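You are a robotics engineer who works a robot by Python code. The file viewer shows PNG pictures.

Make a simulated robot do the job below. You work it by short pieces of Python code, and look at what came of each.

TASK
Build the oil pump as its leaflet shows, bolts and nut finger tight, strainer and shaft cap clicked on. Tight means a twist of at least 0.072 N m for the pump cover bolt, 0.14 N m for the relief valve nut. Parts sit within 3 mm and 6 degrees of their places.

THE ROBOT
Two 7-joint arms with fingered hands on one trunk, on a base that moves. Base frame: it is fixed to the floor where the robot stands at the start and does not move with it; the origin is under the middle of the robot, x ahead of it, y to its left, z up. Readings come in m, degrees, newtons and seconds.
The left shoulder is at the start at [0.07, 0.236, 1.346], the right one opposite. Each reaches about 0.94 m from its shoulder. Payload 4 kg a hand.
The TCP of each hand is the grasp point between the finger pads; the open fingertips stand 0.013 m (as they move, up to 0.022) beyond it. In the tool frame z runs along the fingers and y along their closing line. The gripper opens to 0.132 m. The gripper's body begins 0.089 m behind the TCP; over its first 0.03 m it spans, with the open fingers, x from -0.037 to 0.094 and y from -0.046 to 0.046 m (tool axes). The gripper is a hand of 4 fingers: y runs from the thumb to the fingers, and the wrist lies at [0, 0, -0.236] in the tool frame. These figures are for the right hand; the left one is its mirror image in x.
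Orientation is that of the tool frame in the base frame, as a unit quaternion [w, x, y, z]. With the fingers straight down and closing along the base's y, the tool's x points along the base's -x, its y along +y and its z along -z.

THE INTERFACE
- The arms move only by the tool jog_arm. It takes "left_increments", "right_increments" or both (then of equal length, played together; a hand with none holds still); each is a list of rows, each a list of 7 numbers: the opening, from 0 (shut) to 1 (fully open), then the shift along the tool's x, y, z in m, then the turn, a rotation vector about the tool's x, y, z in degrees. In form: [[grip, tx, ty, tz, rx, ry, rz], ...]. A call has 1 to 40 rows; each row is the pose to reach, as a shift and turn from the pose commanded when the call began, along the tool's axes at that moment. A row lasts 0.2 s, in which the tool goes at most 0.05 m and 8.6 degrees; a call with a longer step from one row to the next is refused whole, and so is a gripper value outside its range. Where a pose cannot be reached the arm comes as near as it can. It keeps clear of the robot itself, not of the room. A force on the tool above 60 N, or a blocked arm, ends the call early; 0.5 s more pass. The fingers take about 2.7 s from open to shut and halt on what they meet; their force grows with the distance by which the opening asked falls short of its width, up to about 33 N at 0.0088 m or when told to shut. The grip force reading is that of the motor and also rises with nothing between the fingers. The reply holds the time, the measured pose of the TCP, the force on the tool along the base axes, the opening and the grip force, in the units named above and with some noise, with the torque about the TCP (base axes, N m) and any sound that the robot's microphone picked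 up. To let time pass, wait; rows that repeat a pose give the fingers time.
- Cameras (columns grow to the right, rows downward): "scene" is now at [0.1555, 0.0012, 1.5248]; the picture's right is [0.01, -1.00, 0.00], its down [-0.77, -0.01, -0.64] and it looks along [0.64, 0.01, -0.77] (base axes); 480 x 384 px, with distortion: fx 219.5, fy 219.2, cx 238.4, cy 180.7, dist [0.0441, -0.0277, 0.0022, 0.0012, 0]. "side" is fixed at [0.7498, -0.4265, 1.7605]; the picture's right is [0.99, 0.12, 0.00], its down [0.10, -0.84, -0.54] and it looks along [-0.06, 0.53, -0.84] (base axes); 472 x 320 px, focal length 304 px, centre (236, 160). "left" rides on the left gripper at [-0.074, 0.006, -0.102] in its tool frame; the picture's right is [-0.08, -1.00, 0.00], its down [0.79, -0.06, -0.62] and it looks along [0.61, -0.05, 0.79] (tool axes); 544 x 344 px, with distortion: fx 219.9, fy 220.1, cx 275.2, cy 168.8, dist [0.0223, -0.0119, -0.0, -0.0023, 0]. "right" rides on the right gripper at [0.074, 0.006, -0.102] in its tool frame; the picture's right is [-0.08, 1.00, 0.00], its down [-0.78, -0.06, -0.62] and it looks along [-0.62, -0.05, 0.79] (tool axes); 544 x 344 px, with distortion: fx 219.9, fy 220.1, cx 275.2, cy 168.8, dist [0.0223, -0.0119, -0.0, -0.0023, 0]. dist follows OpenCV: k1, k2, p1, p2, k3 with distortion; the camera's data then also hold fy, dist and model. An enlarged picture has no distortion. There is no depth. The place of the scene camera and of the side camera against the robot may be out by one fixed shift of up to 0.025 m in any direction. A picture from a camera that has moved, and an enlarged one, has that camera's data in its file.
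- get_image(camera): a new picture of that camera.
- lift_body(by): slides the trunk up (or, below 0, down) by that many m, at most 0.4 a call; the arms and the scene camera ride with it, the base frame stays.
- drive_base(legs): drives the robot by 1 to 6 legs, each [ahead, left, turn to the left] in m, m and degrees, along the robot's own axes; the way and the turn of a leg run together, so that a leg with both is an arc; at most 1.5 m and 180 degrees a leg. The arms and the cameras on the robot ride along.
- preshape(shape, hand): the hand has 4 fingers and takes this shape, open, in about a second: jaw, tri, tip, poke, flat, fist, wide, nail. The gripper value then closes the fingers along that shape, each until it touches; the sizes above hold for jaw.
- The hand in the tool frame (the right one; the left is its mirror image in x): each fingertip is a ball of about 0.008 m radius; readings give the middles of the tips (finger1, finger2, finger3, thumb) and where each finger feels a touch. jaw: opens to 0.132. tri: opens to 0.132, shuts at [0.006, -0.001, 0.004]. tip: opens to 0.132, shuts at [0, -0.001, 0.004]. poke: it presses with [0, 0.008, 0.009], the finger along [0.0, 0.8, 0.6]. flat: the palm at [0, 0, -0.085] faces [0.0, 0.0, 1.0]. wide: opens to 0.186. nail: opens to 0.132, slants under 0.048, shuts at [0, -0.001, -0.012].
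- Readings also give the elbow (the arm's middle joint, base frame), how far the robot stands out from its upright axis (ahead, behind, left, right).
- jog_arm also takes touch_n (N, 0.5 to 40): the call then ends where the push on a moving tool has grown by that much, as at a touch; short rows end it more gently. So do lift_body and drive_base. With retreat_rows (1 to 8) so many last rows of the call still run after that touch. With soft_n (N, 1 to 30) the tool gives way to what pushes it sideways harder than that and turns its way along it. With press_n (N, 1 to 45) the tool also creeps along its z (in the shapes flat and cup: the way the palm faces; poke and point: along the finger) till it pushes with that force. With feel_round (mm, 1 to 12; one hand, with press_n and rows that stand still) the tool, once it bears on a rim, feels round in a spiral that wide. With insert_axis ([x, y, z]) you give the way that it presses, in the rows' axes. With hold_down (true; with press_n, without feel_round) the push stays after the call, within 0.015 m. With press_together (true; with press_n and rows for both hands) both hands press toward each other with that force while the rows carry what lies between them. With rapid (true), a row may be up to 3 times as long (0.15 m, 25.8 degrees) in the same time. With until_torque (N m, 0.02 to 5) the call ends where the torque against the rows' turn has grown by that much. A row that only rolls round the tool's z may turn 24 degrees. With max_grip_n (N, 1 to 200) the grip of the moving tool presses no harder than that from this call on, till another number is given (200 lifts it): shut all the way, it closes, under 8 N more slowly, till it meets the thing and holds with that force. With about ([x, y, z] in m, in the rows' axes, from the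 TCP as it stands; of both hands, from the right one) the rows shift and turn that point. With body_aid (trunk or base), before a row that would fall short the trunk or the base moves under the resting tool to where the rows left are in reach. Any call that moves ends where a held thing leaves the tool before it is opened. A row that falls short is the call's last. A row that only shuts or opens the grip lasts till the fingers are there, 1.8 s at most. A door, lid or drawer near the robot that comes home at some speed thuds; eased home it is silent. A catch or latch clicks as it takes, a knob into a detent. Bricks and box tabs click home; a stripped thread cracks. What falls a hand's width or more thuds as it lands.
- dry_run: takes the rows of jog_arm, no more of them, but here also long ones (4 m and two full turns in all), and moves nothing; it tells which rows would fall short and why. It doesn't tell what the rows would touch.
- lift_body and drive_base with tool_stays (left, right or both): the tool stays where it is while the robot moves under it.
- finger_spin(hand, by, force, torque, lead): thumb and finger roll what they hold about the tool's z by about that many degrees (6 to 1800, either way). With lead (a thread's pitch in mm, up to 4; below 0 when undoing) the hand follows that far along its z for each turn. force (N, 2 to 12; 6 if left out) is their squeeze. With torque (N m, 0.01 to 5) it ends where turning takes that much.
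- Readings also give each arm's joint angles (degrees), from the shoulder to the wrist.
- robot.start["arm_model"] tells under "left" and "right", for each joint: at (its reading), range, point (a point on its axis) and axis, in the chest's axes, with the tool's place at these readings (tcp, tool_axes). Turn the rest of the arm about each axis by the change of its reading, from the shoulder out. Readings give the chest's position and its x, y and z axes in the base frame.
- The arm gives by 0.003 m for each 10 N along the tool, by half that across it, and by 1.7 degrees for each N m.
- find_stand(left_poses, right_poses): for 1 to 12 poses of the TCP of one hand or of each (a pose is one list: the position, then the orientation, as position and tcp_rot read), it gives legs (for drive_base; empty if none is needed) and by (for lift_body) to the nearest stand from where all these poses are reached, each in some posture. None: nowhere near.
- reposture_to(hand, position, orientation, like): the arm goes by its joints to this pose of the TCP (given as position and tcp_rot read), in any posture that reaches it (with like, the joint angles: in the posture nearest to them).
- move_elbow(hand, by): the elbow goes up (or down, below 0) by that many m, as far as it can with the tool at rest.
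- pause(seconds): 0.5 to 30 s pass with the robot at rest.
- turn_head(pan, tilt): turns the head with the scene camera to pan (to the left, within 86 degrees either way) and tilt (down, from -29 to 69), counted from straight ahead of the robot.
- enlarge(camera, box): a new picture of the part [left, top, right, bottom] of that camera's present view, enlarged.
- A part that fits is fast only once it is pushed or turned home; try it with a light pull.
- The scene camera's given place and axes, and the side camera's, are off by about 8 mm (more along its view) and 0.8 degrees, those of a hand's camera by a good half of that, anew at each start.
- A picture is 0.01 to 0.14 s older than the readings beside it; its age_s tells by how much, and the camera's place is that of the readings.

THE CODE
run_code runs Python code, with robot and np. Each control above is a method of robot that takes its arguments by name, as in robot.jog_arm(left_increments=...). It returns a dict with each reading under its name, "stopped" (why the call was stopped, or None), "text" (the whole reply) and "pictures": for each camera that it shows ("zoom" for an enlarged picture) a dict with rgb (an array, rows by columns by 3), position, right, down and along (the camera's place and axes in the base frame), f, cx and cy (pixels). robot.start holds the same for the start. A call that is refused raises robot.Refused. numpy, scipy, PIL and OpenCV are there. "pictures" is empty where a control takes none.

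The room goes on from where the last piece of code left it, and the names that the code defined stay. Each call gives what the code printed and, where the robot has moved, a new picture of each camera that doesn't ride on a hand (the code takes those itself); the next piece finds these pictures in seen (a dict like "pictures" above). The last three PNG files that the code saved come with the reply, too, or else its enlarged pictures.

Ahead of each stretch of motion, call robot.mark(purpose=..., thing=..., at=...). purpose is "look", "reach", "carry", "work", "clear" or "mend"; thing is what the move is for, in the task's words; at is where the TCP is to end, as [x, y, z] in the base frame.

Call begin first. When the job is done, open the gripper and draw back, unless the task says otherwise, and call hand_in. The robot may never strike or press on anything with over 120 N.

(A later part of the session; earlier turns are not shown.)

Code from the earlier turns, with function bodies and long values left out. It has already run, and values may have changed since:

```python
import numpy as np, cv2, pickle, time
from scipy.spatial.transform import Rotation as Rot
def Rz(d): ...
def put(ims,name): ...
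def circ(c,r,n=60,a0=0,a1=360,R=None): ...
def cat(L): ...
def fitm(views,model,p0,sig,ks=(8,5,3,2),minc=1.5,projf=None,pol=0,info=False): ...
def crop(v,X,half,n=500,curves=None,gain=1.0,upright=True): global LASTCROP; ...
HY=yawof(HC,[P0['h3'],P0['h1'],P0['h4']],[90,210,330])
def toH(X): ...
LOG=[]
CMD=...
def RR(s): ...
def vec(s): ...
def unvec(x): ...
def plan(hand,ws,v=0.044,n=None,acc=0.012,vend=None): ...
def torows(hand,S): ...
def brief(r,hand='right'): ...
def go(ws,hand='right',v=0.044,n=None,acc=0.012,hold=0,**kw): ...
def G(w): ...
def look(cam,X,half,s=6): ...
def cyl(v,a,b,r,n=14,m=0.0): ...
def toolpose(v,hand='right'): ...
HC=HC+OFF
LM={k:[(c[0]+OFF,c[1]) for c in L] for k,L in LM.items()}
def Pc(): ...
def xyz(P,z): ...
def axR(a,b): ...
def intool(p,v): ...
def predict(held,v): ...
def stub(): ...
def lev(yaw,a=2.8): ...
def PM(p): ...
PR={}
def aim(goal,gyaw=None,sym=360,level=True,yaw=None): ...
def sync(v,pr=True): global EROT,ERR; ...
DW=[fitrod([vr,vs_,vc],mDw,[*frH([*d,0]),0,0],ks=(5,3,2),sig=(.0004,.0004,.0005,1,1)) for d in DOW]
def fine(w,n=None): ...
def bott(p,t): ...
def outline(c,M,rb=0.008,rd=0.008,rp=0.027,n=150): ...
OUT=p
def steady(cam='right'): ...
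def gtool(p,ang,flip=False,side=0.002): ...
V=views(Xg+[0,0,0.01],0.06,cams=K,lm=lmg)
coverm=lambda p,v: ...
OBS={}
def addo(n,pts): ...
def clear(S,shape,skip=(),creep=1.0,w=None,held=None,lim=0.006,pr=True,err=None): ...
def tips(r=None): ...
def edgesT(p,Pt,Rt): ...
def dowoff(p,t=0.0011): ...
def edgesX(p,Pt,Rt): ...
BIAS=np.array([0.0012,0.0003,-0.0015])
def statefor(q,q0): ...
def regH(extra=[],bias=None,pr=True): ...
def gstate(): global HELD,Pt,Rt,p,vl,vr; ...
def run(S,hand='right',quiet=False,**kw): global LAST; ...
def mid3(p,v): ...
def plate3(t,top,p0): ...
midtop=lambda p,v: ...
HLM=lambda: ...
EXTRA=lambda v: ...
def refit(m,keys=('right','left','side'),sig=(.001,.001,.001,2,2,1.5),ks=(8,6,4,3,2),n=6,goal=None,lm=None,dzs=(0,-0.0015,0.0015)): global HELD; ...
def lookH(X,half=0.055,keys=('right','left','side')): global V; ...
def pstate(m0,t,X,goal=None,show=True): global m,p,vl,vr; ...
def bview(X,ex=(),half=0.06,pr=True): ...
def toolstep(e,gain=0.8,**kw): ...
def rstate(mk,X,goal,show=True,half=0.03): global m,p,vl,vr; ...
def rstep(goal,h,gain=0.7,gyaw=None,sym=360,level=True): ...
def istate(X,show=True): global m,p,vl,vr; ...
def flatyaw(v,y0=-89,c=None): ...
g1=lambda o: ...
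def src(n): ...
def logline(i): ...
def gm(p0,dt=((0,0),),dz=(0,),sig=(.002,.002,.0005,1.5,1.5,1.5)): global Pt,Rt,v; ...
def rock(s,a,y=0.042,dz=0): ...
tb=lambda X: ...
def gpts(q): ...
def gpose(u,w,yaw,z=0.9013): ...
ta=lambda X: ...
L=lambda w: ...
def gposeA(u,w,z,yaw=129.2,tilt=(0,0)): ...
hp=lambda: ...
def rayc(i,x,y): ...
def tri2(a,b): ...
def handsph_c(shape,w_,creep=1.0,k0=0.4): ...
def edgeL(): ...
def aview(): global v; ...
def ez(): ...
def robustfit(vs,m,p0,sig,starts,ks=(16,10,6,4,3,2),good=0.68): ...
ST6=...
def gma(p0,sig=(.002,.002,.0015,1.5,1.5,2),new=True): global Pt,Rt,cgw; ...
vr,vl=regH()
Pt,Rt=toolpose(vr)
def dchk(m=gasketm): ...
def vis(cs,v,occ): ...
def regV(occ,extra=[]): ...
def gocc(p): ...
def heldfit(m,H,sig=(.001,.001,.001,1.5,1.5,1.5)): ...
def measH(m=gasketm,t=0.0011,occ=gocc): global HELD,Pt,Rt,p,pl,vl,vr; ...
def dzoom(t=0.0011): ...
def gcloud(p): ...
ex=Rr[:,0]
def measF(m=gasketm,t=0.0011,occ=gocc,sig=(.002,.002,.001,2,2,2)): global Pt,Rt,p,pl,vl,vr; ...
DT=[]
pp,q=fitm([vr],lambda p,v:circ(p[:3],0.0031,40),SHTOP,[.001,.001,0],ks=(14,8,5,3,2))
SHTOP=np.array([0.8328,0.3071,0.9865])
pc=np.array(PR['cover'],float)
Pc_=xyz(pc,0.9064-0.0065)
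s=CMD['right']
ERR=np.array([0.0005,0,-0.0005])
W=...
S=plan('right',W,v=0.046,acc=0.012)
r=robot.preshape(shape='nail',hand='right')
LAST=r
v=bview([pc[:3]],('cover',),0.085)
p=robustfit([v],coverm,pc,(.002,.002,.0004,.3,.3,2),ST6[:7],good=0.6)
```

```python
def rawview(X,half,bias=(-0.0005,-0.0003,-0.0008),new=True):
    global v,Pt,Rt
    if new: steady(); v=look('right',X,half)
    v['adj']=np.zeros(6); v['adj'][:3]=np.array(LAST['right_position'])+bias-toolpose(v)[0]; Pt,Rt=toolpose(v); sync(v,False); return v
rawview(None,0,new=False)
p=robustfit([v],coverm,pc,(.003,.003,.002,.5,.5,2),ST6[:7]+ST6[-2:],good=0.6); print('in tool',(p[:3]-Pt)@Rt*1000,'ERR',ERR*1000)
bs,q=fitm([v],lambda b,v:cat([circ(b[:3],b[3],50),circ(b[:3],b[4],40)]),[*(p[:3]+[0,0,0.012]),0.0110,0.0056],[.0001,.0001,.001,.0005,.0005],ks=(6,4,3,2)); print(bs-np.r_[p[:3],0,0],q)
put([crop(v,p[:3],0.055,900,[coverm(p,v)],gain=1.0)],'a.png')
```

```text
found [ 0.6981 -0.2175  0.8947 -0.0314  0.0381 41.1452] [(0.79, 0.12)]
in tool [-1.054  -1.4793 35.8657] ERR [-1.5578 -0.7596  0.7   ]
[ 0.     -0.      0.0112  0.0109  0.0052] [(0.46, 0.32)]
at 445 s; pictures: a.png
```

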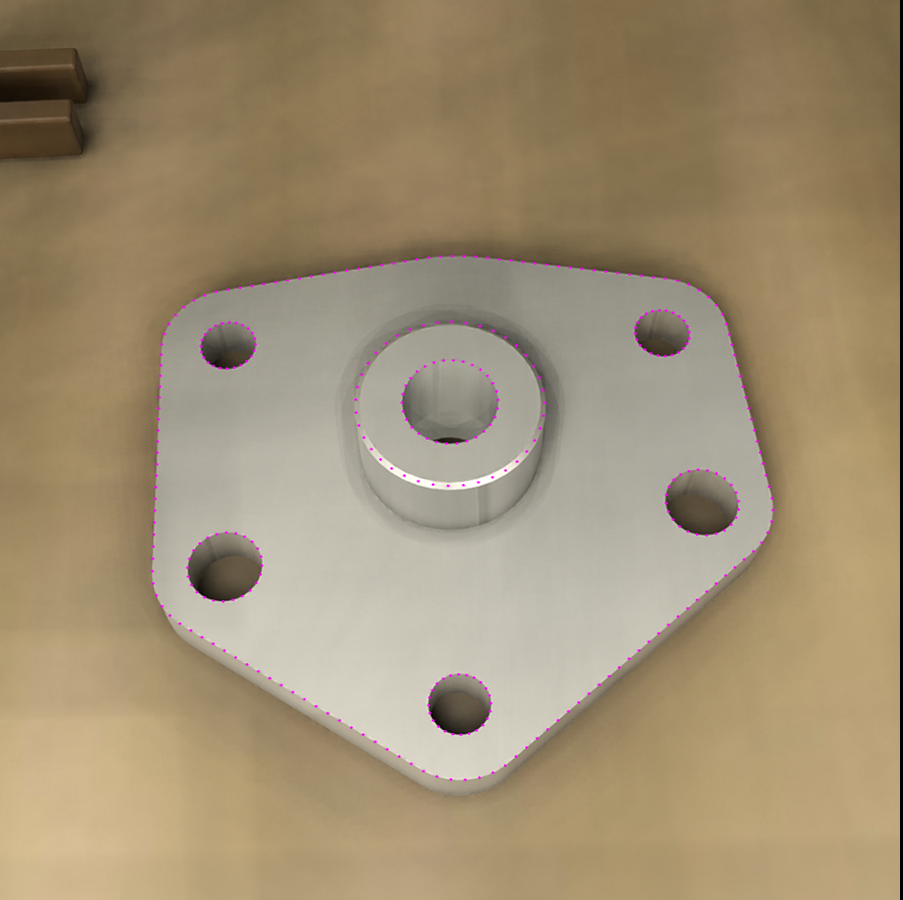

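```python
pcov=p.copy(); s=CMD['right']; yw=74.0; tl=lev(yw,2.0); BT=p[:3]+[0,0,0.012]
Pg=BT-RR(dict(yaw=yw,tilt=tl))@[0,-0.0015,-0.0068]-ERR*[0.7,0.7,0.5]
S=[dict(s,g=G(0.032))]*0+plan('right',[dict(P=Pg+[0,0,0.012],tilt=tl,b=0.004),dict(P=Pg+[0,0,0.0015])],v=0.0035,acc=0.002)
S=[dict(x,g=G(0.031)) for x in S]; print(len(S))
# fingers need 2 s to narrow: check the worst case of them being late
for i,x in enumerate(S): print(round((x['P'][2]-Pg[2])*1000),end=' ')
r=run(S+[S[-1]]); tips()
rawview([p[:3]],0.065); p=robustfit([v],coverm,p,(.002,.002,.002,.3,.3,1),ST6[:5],good=0.5); print('boss top in tool',(p[:3]+[0,0,0.012]-Pt)@Rt*1000)
put([crop(v,p[:3],0.055,700,[coverm(p,v)],gain=1.0)],'a.png')
```

```text
10
29 26 23 19 16 12 9 5 2 1 t447.2 right pos [ 0.697  -0.2159  0.9021] d [-0.5  0.6  1. ] yaw 73.9 tilt [0.8 1.6] F [-0.3, -0.7, 0.8] T [0.02, -0.03, 0.0] w 0.0324 gf 0.1 q [ 101   72 -124   92  -67    4  -54]  
   | right joints allow a turn about the tool's z of: [230.0, -120.0]
tips [[102.1, -11.9], [23.0, -10.4], [101.6, -10.6], [-26.4, -12.2]]
found [ 0.6976 -0.2176  0.894   0.0772  0.1375 41.2817] [(0.59, 0.15)]
boss top in tool [ 1.0098 -1.3149 -4.7266]
at 447 s; pictures: scene, side, a.png
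```

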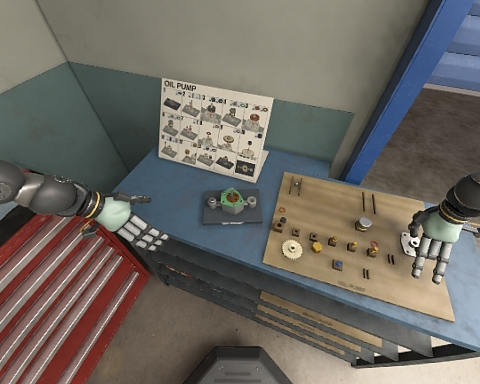

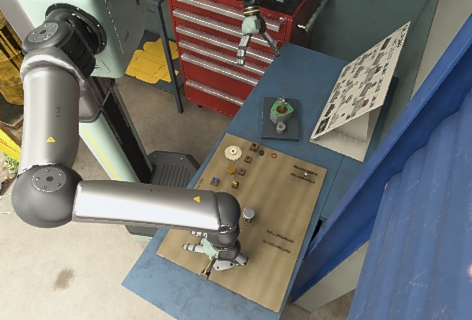

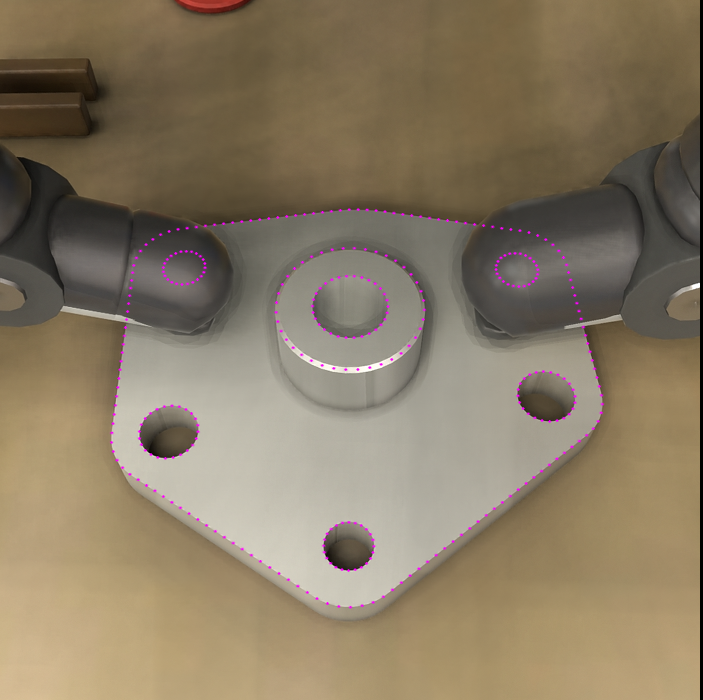

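```python
s=CMD['right']; P1=s['P']+RR(s)@[0.0004,0,0]+[0,0,-0.0023]
r=run([dict(s,P=(s['P']+P1)/2),dict(s,P=P1),dict(s,P=P1),dict(s,P=P1,g=G(0.010))],max_grip_n=7); tips()
rawview([p[:3]],0.065); p=robustfit([v],coverm,p,(.002,.002,.002,1,1,1),ST6[:5],good=0.5); bt=(p[:3]+PM(p)[:,2]*0.012-Pt)@Rt*1000; print('boss top in tool',bt)
if bt[2]<-5.8 and 'right_touch' in r['text']:
    HELD=intool(p,v); s=CMD['right']; robot.mark(purpose='carry',thing='cover',at=[HC[0],HC[1],0.952])
    r=run([dict(s,P=s['P']+[0,0,z*0.001]) for z in (1.5,5,11,19,26,30)]); tips()
    rawview([p[:3]+[0,0,0.03]],0.065); p=robustfit([v],coverm,predict(HELD,v),(.002,.002,.002,2,2,1),ST6,good=0.5); print('boss top in tool',(p[:3]+PM(p)[:,2]*0.012-Pt)@Rt*1000)
put([crop(v,p[:3],0.055,700,[coverm(p,v)],gain=1.0)],'a.png')
```

```text
t449.6 right pos [ 0.6974 -0.2165  0.9005] d [-0.   0.4  1.7] yaw 73.9 tilt [0.8 1.6] F [-0.3, 0.1, 1.4] T [-0.03, -0.03, 0.01] w 0.0161 gf 5.0 q [ 100   72 -124   92  -67    4  -54]  
   | left_mean force: [0.18, -0.07, 0.12]
   | right_mean force: [0.0, -0.08, 0.52]
   | right_touch: [-, [0.0005, 0.0098, -0.0046], -, [0.0004, -0.0121, -0.0064]]
   | right joints allow a turn about the tool's z of: [230.0, -120.0]
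tips [[96.0, -6.1], [15.6, -11.6], [92.2, -3.6], [-19.6, -12.5]]
found [ 0.6983 -0.2176  0.8947 -0.0392  0.1017 41.1691] [(0.56, 0.18)]
boss top in tool [ 0.3686 -1.3807 -7.0396]
t451.2 right pos [ 0.6968 -0.2167  0.9304] d [-0.6  0.2  1.6] yaw 73.9 tilt [0.8 1.6] F [-0.7, 0.0, -1.0] T [-0.04, 0.02, 0.01] w 0.014 gf 7.1 q [ 104   74 -122   94  -72    4  -54]  
   | right_touch: [-, [0.0001, 0.0099, -0.0028], -, [0.0009, -0.012, -0.0026]]
   | right joints allow a turn about the tool's z of: [230.0, -120.0]
tips [[81.2, 1.8], [14.6, -9.5], [77.4, 3.9], [-19.1, -12.2]]
found [ 0.6982 -0.2174  0.9231  2.728  -1.3614 40.3567] [(0.56, 0.15)]
boss top in tool [ 0.4623 -1.5987 -5.5925]
at 451 s; pictures: scene, side, a.png
```

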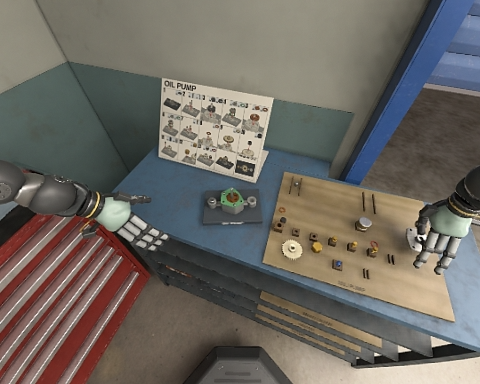

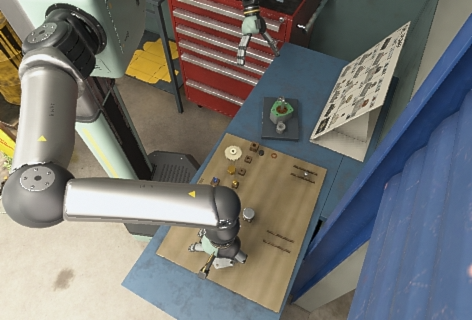

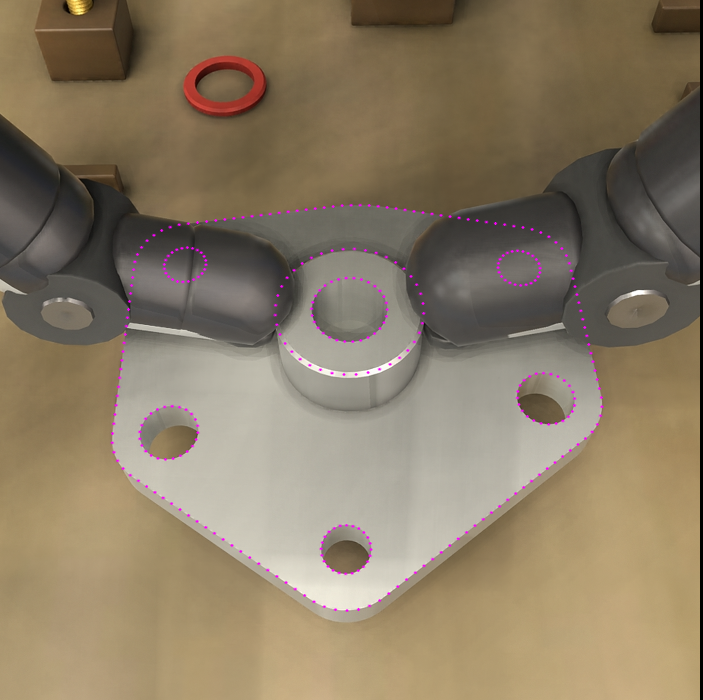

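```python
HELD=intool(p,v); H1=HELD; OBS.pop('cover',None); LM.pop('cover',None)
w=aim(p[:3]+[0.001,0.002,0.012]); r=go(w,v=0.004,acc=0.002); tips()
rawview([p[:3]+[0,0,0.012]],0.065); p=robustfit([v],coverm,predict(HELD,v),(.002,.002,.002,2,2,1),ST6,good=0.5); print('boss top in tool',(p[:3]+PM(p)[:,2]*0.012-Pt)@Rt*1000)
HELD=intool(p,v); print('turned',np.degrees(Rot.from_matrix(HELD[1]@H1[1].T).as_rotvec())); stub()
```

```text
t452.7 right pos [ 0.6981 -0.2134  0.9423] d [-0.5  1.2  1.4] yaw 73.9 tilt [-2.2  3.3] F [-0.2, -0.3, -0.1] T [-0.02, 0.04, 0.0] w 0.014 gf 7.1 q [ 105   71 -122   94  -76    2  -52]  
   | right_touch: [-, [0.0004, 0.01, -0.0036], -, [0.001, -0.0123, -0.0022]]
   | right joints allow a turn about the tool's z of: [220.0, -120.0]
tips [[79.5, 4.2], [14.6, -9.5], [78.2, 3.4], [-19.1, -12.2]]
found [ 0.6993 -0.2144  0.935   0.2347  0.0154 40.3027] [(0.54, 0.16)]
boss top in tool [ 0.4765 -1.5833 -5.5929]
turned [ 0.1295 -0.4264  0.0272]
at 453 s; pictures: scene, side, a.png
```

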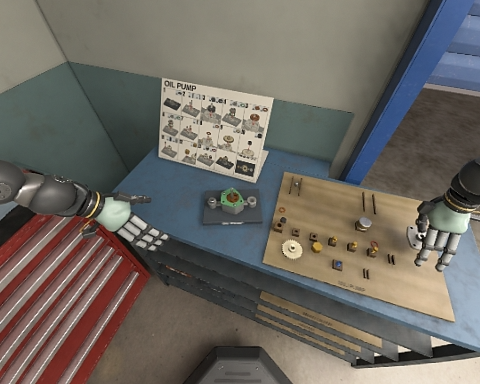

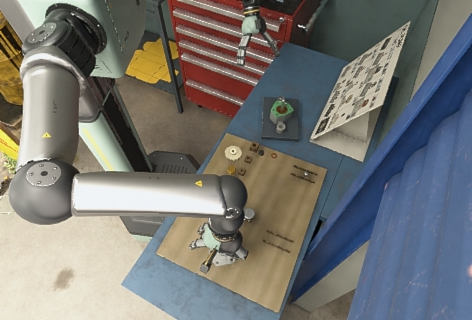

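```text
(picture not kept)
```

```python
ERR=np.array([0.0005,0,-0.0005]); EROT=np.eye(3)
w=aim(xyz(SHTOP,0.9865+0.007+0.005),HY,yaw=-54); print(w); s=CMD['right']
hpc=lambda: np.array([HELD[0]+HELD[1]@x for x in np.vstack([outline([0,0,-0.007],np.eye(3),*OUT,n=40)[0],circ([0,0,-0.007],0.018,16)[0]])])
W=[dict(P=s['P']+[0.008,0.03,0.05],yaw=s['yaw']-12,b=0.04),dict(P=np.array([0.81,0.22,1.035]),yaw=-35,b=0.05),dict(w,P=w['P']+[0,-0.004,0.018],b=0.012),w]
S=plan('right',W,v=0.040,acc=0.008)
o=clear(S,'nail',creep=1.0,w=0.014,held=hpc(),lim=0.015); t=robot.dry_run(right_increments=torows('right',S))['text']; print(t[:100])
if t.startswith('every') and all(d>0.004 for d,i in o.values()):
    r=run(S); tips()
    cocc=lambda p:[np.vstack([p[:3]-PM(p)[:,2]*z+(outline([0,0,0],PM(p),*OUT,n=40)[0])*1.04 for z in (0,0.007)])]
    p=xyz(SHTOP,0.9985); lookH(p,keys=('right','left')); vr,vl=V['right'],V['left']
    vr['adj']=np.zeros(6); vr['adj'][:3]=np.array(LAST['right_position'])+BIAS-toolpose(vr)[0]
    p=robustfit([vr],coverm,predict(HELD,vr),(.002,.002,.002,2,2,1),ST6,good=0.5); HELD=intool(p,vr)
    cs=regV(cocc(p)); p=predict(HELD,vr); print(p)
    put([crop(vr,xyz(HC,0.96),0.09,700,[coverm(p,vr),cat(cs)],gain=1.0),crop(vl,xyz(HC,0.975),0.055,700,[coverm(p,vl),circ(SHTOP,0.0031,20)],gain=1.5)],'a.png')
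```

```text
{'P': array([0.8339, 0.308 , 1.0055]), 'yaw': np.float64(-54.235281927869266), 'tilt': array([ 4.0583, -0.3322, -0.0524])}
clearance: shaft/held 13.4 @22.0 | rows 22
every row is in reach
right fingertips at the last pose, as now bent (base frame): [[0.884, 0.373, 1
t457.6 right pos [0.8331 0.3106 1.006 ] d [-0.8  2.6  0.5] yaw -54.1 tilt [ 4.2 -0.3] F [-0.3, -0.3, -0.1] T [0.01, -0.03, -0.01] w 0.014 gf 7.1 q [ 104    3 -114   74  -67   20  126]  
   | right_touch: [-, [-0.0014, 0.0087, -0.0041], -, [0.0009, -0.0127, -0.0029]]
   | right joints allow a turn about the tool's z of: [50.0, -320.0]
tips [[77.4, 3.7], [13.7, -10.3], [78.2, 3.4], [-19.1, -12.2]]
found [  0.8332   0.3094   0.998   -0.0558  -5.2691 -88.3826] [(0.54, 0.16)]
reg [(0.59, 0.36)] ERR [ 1.3  2.  -0.8] vs reading [ 2.1 -0.6 -1.4]
[  0.834    0.3085   0.9981  -0.1592  -5.2946 -88.2952]
at 458 s; pictures: scene, side, a.png
```

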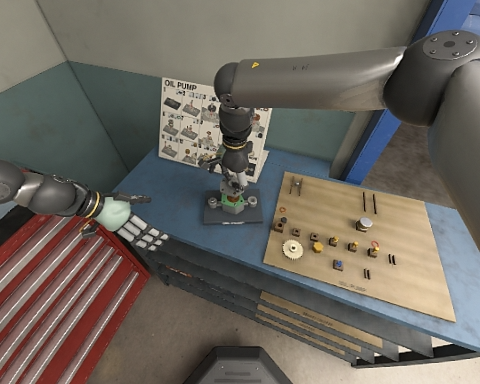

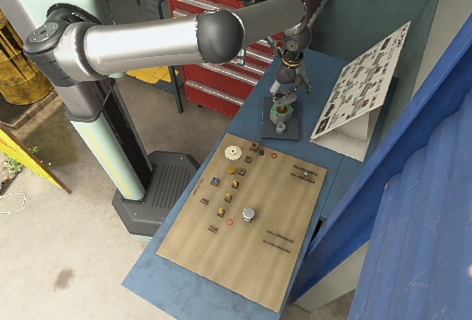

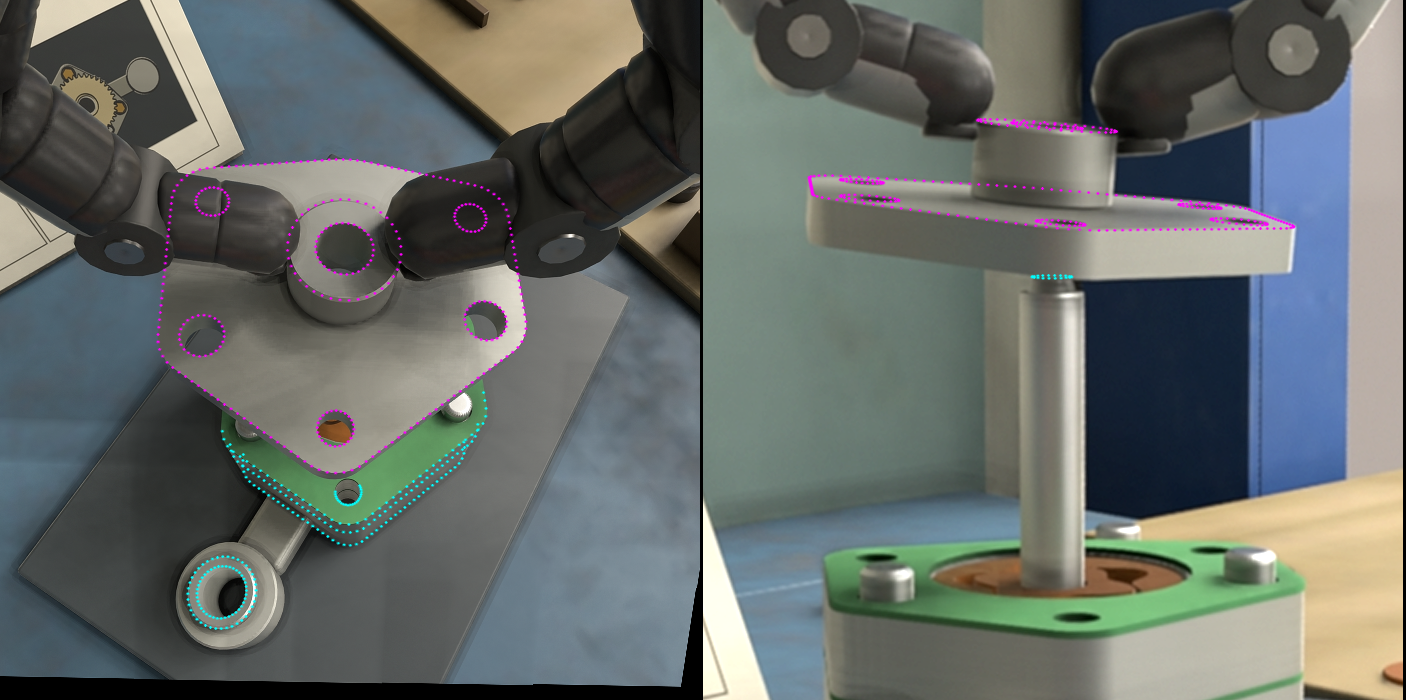

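```python
ERR=(ERR+np.array([0.0005,0.0,-0.001]))/2
w=aim(xyz(SHTOP,0.9865+0.007+0.0008),HY,yaw=-54); print(np.round((w['P']-Pc())*1000,1),w['tilt'])
r=fine(w); brief(r)
def measC(pic=True):
    global vr,vl,HELD,p,Pt,Rt
    lookH(p[:3],keys=('right','left')); vr,vl=V['right'],V['left']
    vr['adj']=np.zeros(6); vr['adj'][:3]=np.array(LAST['right_position'])+BIAS-toolpose(vr)[0]
    p=robustfit([vr],coverm,predict(HELD,vr),(.002,.002,.002,2,2,1),ST6,good=0.5); HELD=intool(p,vr)
    cs=regV(cocc(p)); p=predict(HELD,vr); Pt,Rt=toolpose(vr); b=bott(p,0.007)
    print('pose',np.round(p,4),'boss top in tool',np.round((p[:3]+PM(p)[:,2]*0.012-Pt)@Rt*1000,2),'bore bottom - shaft tip',np.round((b-SHTOP)*1000,2))
    def side(pp,v):
        M=PM(pp); return cat([cyl(v,pp[:3]+M[:,2]*0.001,pp[:3]+M[:,2]*0.008,0.0111,12),outline(pp[:3],M,*OUT)])
    pl,q=fitm([vl],side,p,(.0008,.0008,.0008,.3,.3,0),ks=(5,3,2)); e=pl[:3]-p[:3]; a=np.radians(206)
    print('left view says: sideways %.2f up %.2f mm'%(e@[np.cos(a),np.sin(a),0]*1000,e[2]*1000),q)
    put([crop(vr,p[:3],0.06,700,[coverm(p,vr),cat(cs)],gain=1.0),crop(vl,p[:3],0.045,700,[side(p,vl),circ(SHTOP,0.0031,20)],gain=1.5)],'a.png')
measC()
```

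```text
[-0.3 -0.4 -3.9] [ 4.1673  4.998  -0.2403]
t460.4 right pos [0.831  0.3079 1.0019] d [-2.6  0.2  0.3] yaw -53.9 tilt [4.  5.1] F [0.3, -0.6, -0.7] T [0.02, 0.0, -0.01] w 0.0132 gf 6.8 q [ 102    0 -116   66  -69   28  121]  
   | right_touch: [-, [-0.0005, 0.0089, -0.0032], -, [0.0013, -0.0121, -0.0027]]
   | right joints allow a turn about the tool's z of: [60.0, -320.0]
found [  0.8307   0.3066   0.9937  -2.0215   1.5873 -87.5894] [(0.55, 0.13)]
reg [(0.46, 0.39)] ERR [ 0.4  0.2 -1.7] vs reading [ 3.  -0.1 -2. ]
pose [  0.8325   0.3062   0.9931  -2.0783   1.5616 -87.5407] boss top in tool [ 0.38 -1.81 -5.2 ] bore bottom - shaft tip [-0.51 -1.11 -0.35]
left view says: sideways -0.07 up 0.16 mm [(0.66, 0.11)]
at 460 s; pictures: scene, side, a.png
```

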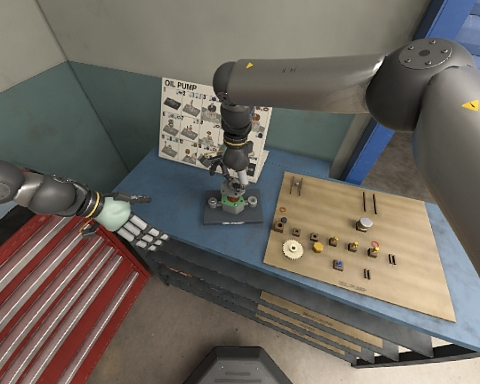

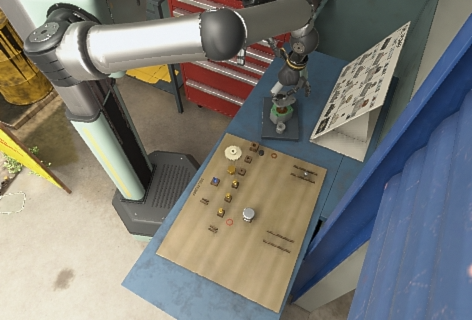

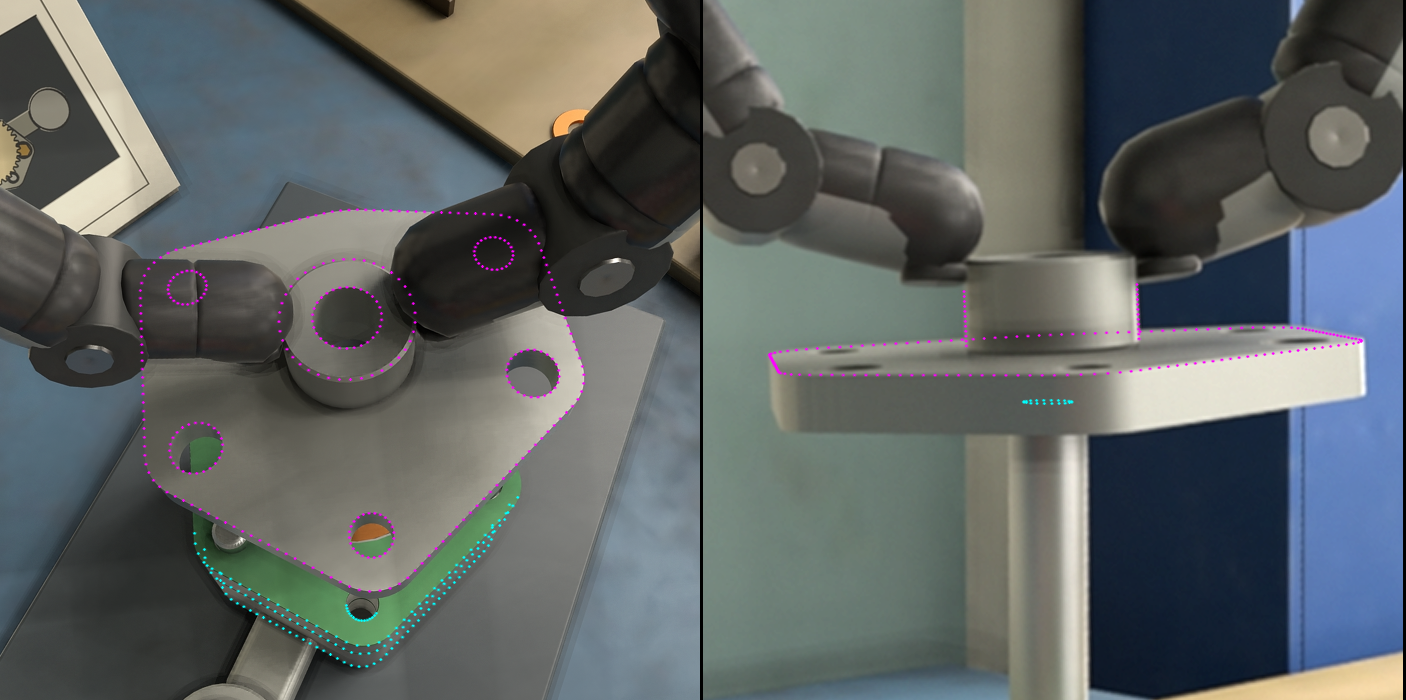

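```python
s=CMD['right']; r=fine(dict(P=s['P']+[0.00005,0.0002,-0.0013],tilt=s['tilt']+[1.3,-1.0,0]),n=4); brief(r); measC()
```

```text
t461.8 right pos [0.8335 0.308  1.0025] d [0. 0. 0.] yaw -54.0 tilt [5.1 4.1] F [-0.1, 0.3, 0.4] T [0.02, 0.03, 0.02] w 0.0097 gf 0.1 q [ 102    2 -115   68  -68   26  122] STOP: stopped in row 4 (right hand): the held thing left the tool; the commanded pose is now the measured one
   | right joints allow a turn about the tool's z of: [60.0, -320.0]
   | stopped in row 4 (right hand): the held thing left the tool; the commanded pose is now the measured one
t461.8 right pos [0.8335 0.308  1.0025] d [0. 0. 0.] yaw -54.0 tilt [5.1 4.1] F [-0.1, 0.3, 0.4] T [0.02, 0.03, 0.02] w 0.0097 gf 0.1 q [ 102    2 -115   68  -68   26  122] STOP: stopped in row 4 (right hand): the held thing left the tool; the commanded pose is now the measured one
   | right joints allow a turn about the tool's z of: [60.0, -320.0]
   | stopped in row 4 (right hand): the held thing left the tool; the commanded pose is now the measured one
found [  0.832    0.3068   0.9951  -0.2409  -2.2284 -86.6809] [(0.07, 0.45)]
reg [(0.41, 0.49)] ERR [ 0.8 -0.1 -1.8] vs reading [ 0.8 -0.1 -1.8]
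pose [  0.8316   0.3064   0.9948  -0.1955  -2.2475 -86.8383] boss top in tool [ 1.35 -3.42 -5.95] bore bottom - shaft tip [-0.88 -0.73  1.31]
left view says: sideways 0.14 up -0.00 mm [(0.01, 0.17)]
at 462 s; pictures: scene, side, a.png
```

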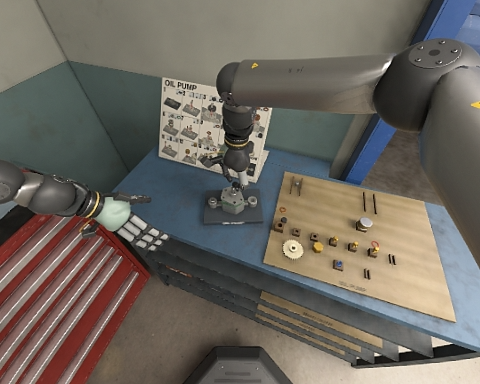

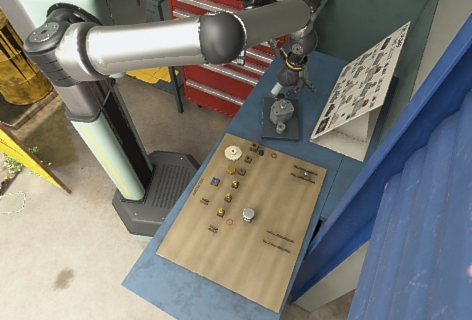

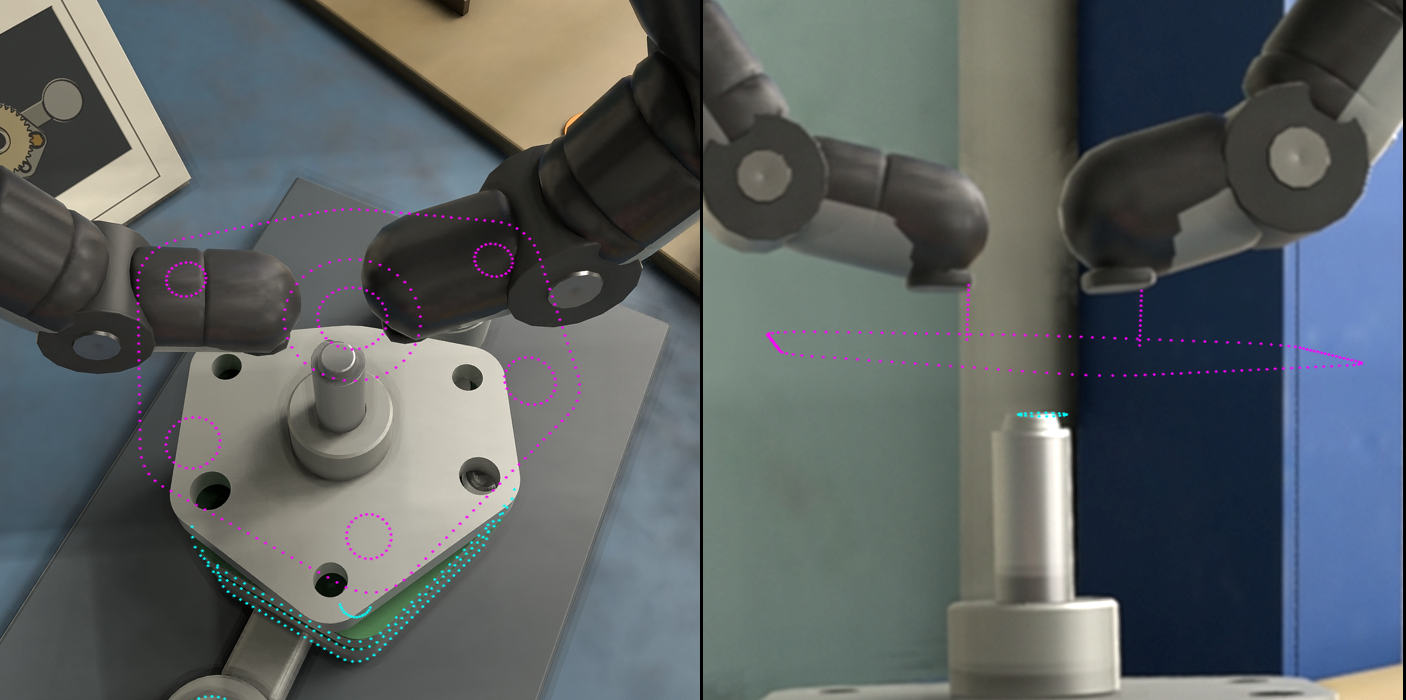

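```python
def measCF(p0,new=True,starts=None,sig=(.0015,.0015,.002,3,3,4)):
    global vr,vl,p,Pt,Rt
    if new: lookH(xyz(HC,0.955),keys=('right','left')); vr,vl=V['right'],V['left']
    vr['adj']=np.zeros(6); vr['adj'][:3]=np.array(LAST['right_position'])+BIAS-toolpose(vr)[0]
    p=robustfit([vr],coverm,p0,sig,starts or ST6,good=0.58); H=intool(p,vr)
    cs=regV(cocc(p)); p=predict(H,vr); Pt,Rt=toolpose(vr)
    print('pose',np.round(p,4),'off',np.round((p[:3]-HC)*1000,2),'boss top in tool',np.round((p[:3]+PM(p)[:,2]*0.012-Pt)@Rt*1000,2)); o=dowoff(p,0.007)
    put([crop(vr,p[:3],0.055,700,[coverm(p,vr),cat(cs)],gain=1.1),crop(vl,p[:3],0.05,700,[coverm(p,vl),circ(SHTOP,0.0031,20)],gain=1.5)],'a.png'); return o
o=measCF(np.r_[HC[:2],0.9515,0,0,HY-6],starts=[(0,0,0,0,0,y) for y in (0,-3,3,-6,6)]+ST6[1:])
```

```text
found [  0.834    0.307    0.9517   4.5587   3.675  -95.4992] [(0.73, 0.15)]
reg [(0.31, 0.55)] ERR [ 0.9 -0.  -2. ] vs reading [ 0.9 -0.  -2. ]
pose [  0.8337   0.3066   0.9512   4.5616   3.6231 -95.6439] off [ 1.23 -0.66 26.19] boss top in tool [-6.09 -1.12 36.95]
holes - dowel tops mm [[4.56, -2.92, 0.75], [0.25, 3.63, 1.41]]
at 462 s; pictures: a.png
```

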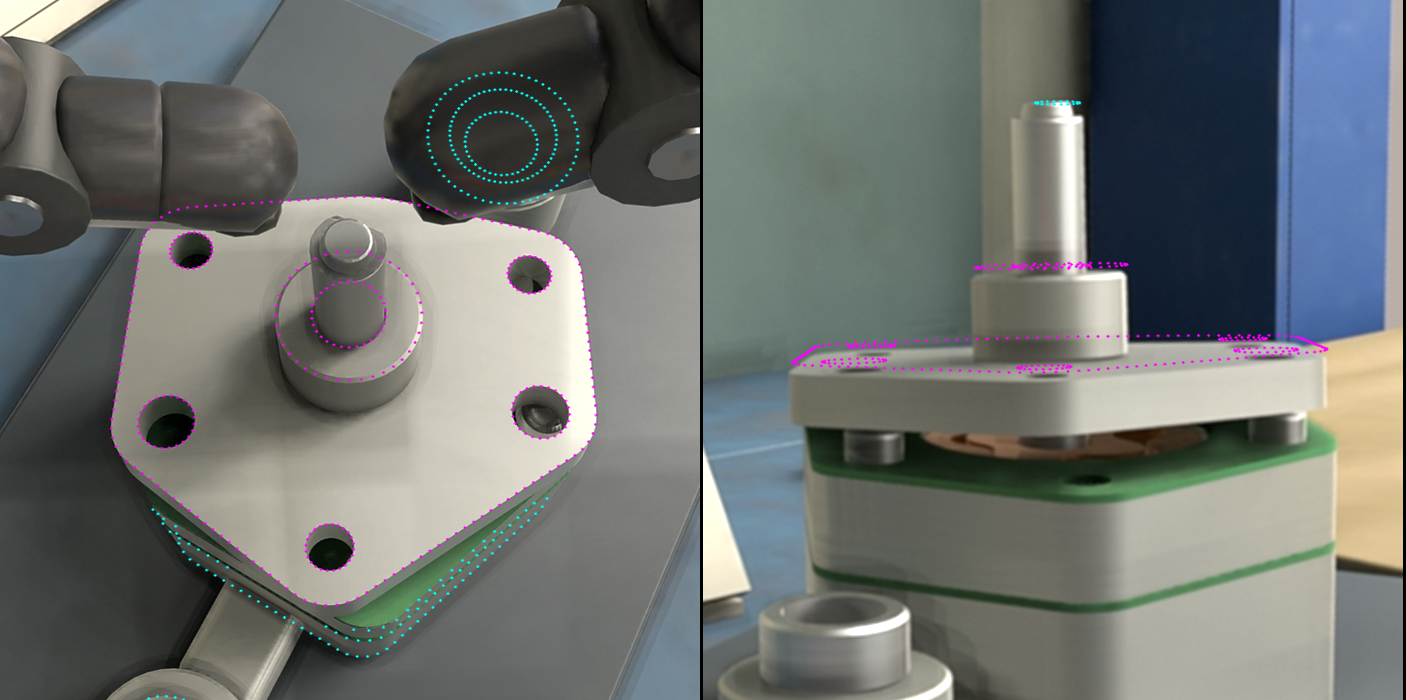

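```python
robot.mark(purpose='mend',thing='cover',at=[HC[0],HC[1],0.952])
r=robot.preshape(shape='tip',hand='right'); LAST=r; CMD['right']['g']=1.0
yw,tl,X,wd=gtool(p,123.5,False,side=0.0); R=RR(dict(yaw=yw,tilt=tl)); X=X+R[:,0]*((p[:3]-X)@R[:,0]+0.002); print(yw,tl,wd,X)
ERR=np.array([0.0008,0,-0.001]); Pg=X-R@[0,-0.0012,0.001]-ERR
S=plan('right',[dict(P=Pg,yaw=yw,tilt=tl,g=G(0.084))],v=0.012,acc=0.004); S=[dict(x,g=max(G(0.084),1-(i+1)*0.1)) for i,x in enumerate(S)]
addo('covr',np.vstack([outline(p[:3]-PM(p)[:,2]*z,PM(p),*OUT,n=200)[0] for z in (0,0.0035,0.007)]))
o=clear(S,'tip',creep=0,lim=0.006); t=robot.dry_run(right_increments=torows('right',S))['text']; print(t[:60])
if t.startswith('every') and all(d>0.0015 for d,i in o.values()):
    r=run(S); tips(); o=measCF(p); edgesT(p,Pt,Rt); print('centre in tool',(p[:3]-Pt)@Rt*1000)
    put([crop(vl,xyz(HC,0.941),0.03,900,None,gain=2.0)],'b.png')
```

```text
-62.090346707597234 [ 4.5599  3.6252 -0.0535] 0.07327877488432054 [0.832  0.308  0.9514]
clearance: covr/thumb 3.1 @6.8, gask2/thumb 5.3 @8.0, midplate/thumb 5.6 @8.0, covr/finger 5.7 @6.5 | rows 8
every row is in reach
right fingertips at the last pose, as 
t464.7 right pos [0.8317 0.3086 0.9528] d [-0.6  0.2 -0.6] yaw -62.1 tilt [4.3 3.4] F [0.0, -0.3, 0.9] T [0.02, -0.01, 0.01] w 0.0846 gf 0.1 q [  97    1 -114   66  -67   20  129]  
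   | right joints allow a turn about the tool's z of: [50.0, -320.0]
tips [[102.2, -11.5], [50.1, 5.3], [102.4, -11.1], [-53.4, 4.0]]
found [  0.8341   0.3074   0.9509   4.619    3.7636 -95.436 ] [(0.69, 0.17)]
reg [(0.48, 0.32)] ERR [ 0.6 -0.3 -1.9] vs reading [ 1.2 -0.5 -1.3]
pose [  0.8341   0.3067   0.951    4.6011   3.7871 -95.4231] off [ 1.63 -0.59 26.  ] boss top in tool [ -1.96   0.44 -11.75]
holes - dowel tops mm [[4.84, -2.78, 0.54], [0.66, 3.58, 1.3]]
top edges in tool [-3.9 36.1  0.4] [ -3.9 -37.1   0.2]
centre in tool [-1.8966  0.415   0.2532]
at 465 s; pictures: scene, side, a.png, b.png
```

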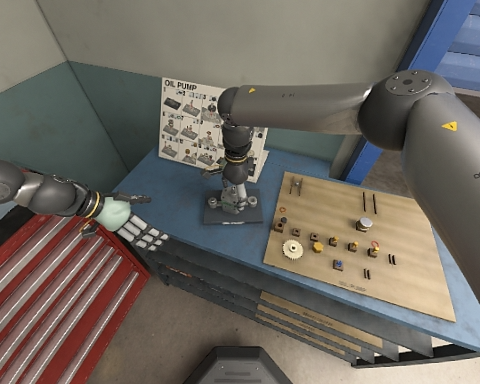

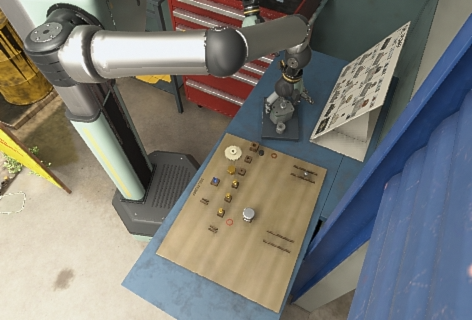

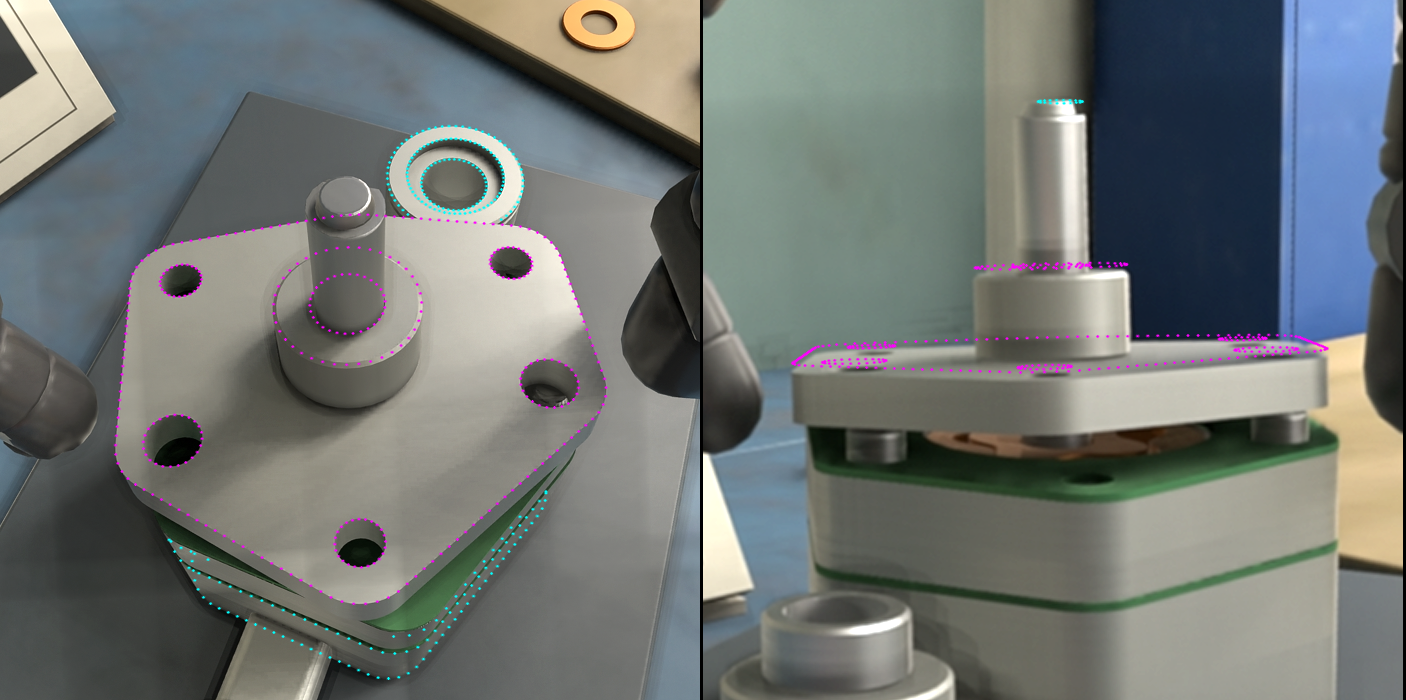

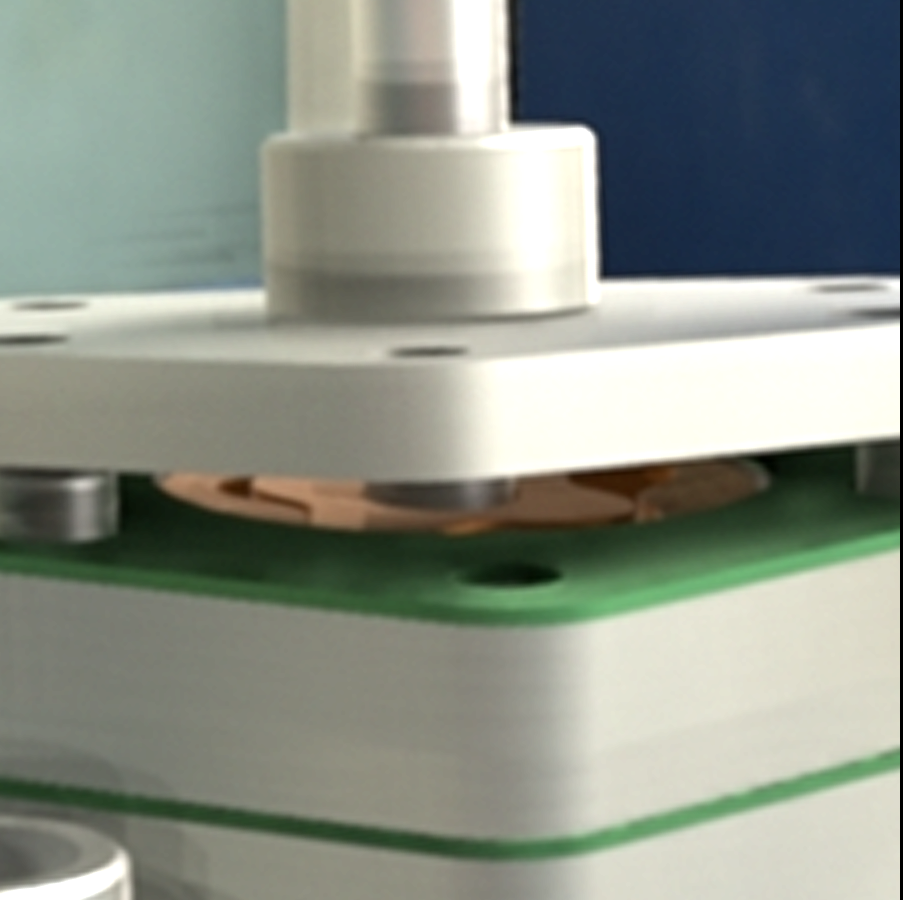

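```python
s=CMD['right']; r=run([dict(s,g=G(0.064))],max_grip_n=8); tips()
o=measCF(p); edgesT(p,Pt,Rt); HELD=intool(p,vr); sync(vr,False)
if 'right_touch' in r['text']:
    goal=np.array([HC[0]-0.0002,HC[1]+0.0003,p[2]+0.0016]); w=aim(goal,-87.9); print('cmd',np.round((w['P']-Pc())*1000,2),w['yaw'],w['tilt'])
    s=CMD['right']; w['P'][:2]=s['P'][:2]+(w['P'][:2]-s['P'][:2])*0.65
    S=[unvec(vec(s)+(vec(dict(w,g=s['g']))-vec(s))*np.r_[fa,fa,fz,fy,fa,fa,fa,0]) for fa,fz,fy in ((0.1,0.4,0),(0.3,0.8,0.05),(0.55,1,0.2),(0.8,1,0.45),(0.95,1,0.7),(1,1,0.9),(1,1,1))]
    r=run(S); tips(); o=measCF(np.r_[goal,0,0,-87.9],starts=ST6+[(0,0,-6,0,0,0),(0,0,-1,4,3,0)]); edgesT(p,Pt,Rt)
```

```text
t465.8 right pos [0.832  0.3087 0.9531] d [-0.3  0.3 -0.3] yaw -62.1 tilt [4.4 3.4] F [-0.1, -0.6, 0.5] T [-0.01, 0.03, 0.01] w 0.0704 gf 5.0 q [  97    1 -114   66  -67   20  129]  
   | left_mean force: [-0.08, 0.18, -0.02]
   | right_mean force: [-0.21, -0.11, 0.1]
   | right joints allow a turn about the tool's z of: [50.0, -320.0]
tips [[102.5, -12.4], [41.7, 5.2], [103.3, -10.9], [-45.1, 4.1]]
found [  0.8341   0.3074   0.9509   4.7149   3.9105 -95.626 ] [(0.65, 0.17)]
reg [(0.51, 0.36)] ERR [ 1.  -0.2 -1.8] vs reading [ 1.3 -0.4 -1.5]
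pose [  0.8342   0.3066   0.9509   4.6749   3.9664 -95.5982] off [ 1.74 -0.65 25.91] boss top in tool [ -2.04   0.12 -11.49]
holes - dowel tops mm [[5.0, -2.88, 0.41], [0.73, 3.62, 1.31]]
top edges in tool [-4.1 35.7  0.7] [ -3.8 -37.4   0.4]
at 466 s; pictures: scene, side, a.png
```

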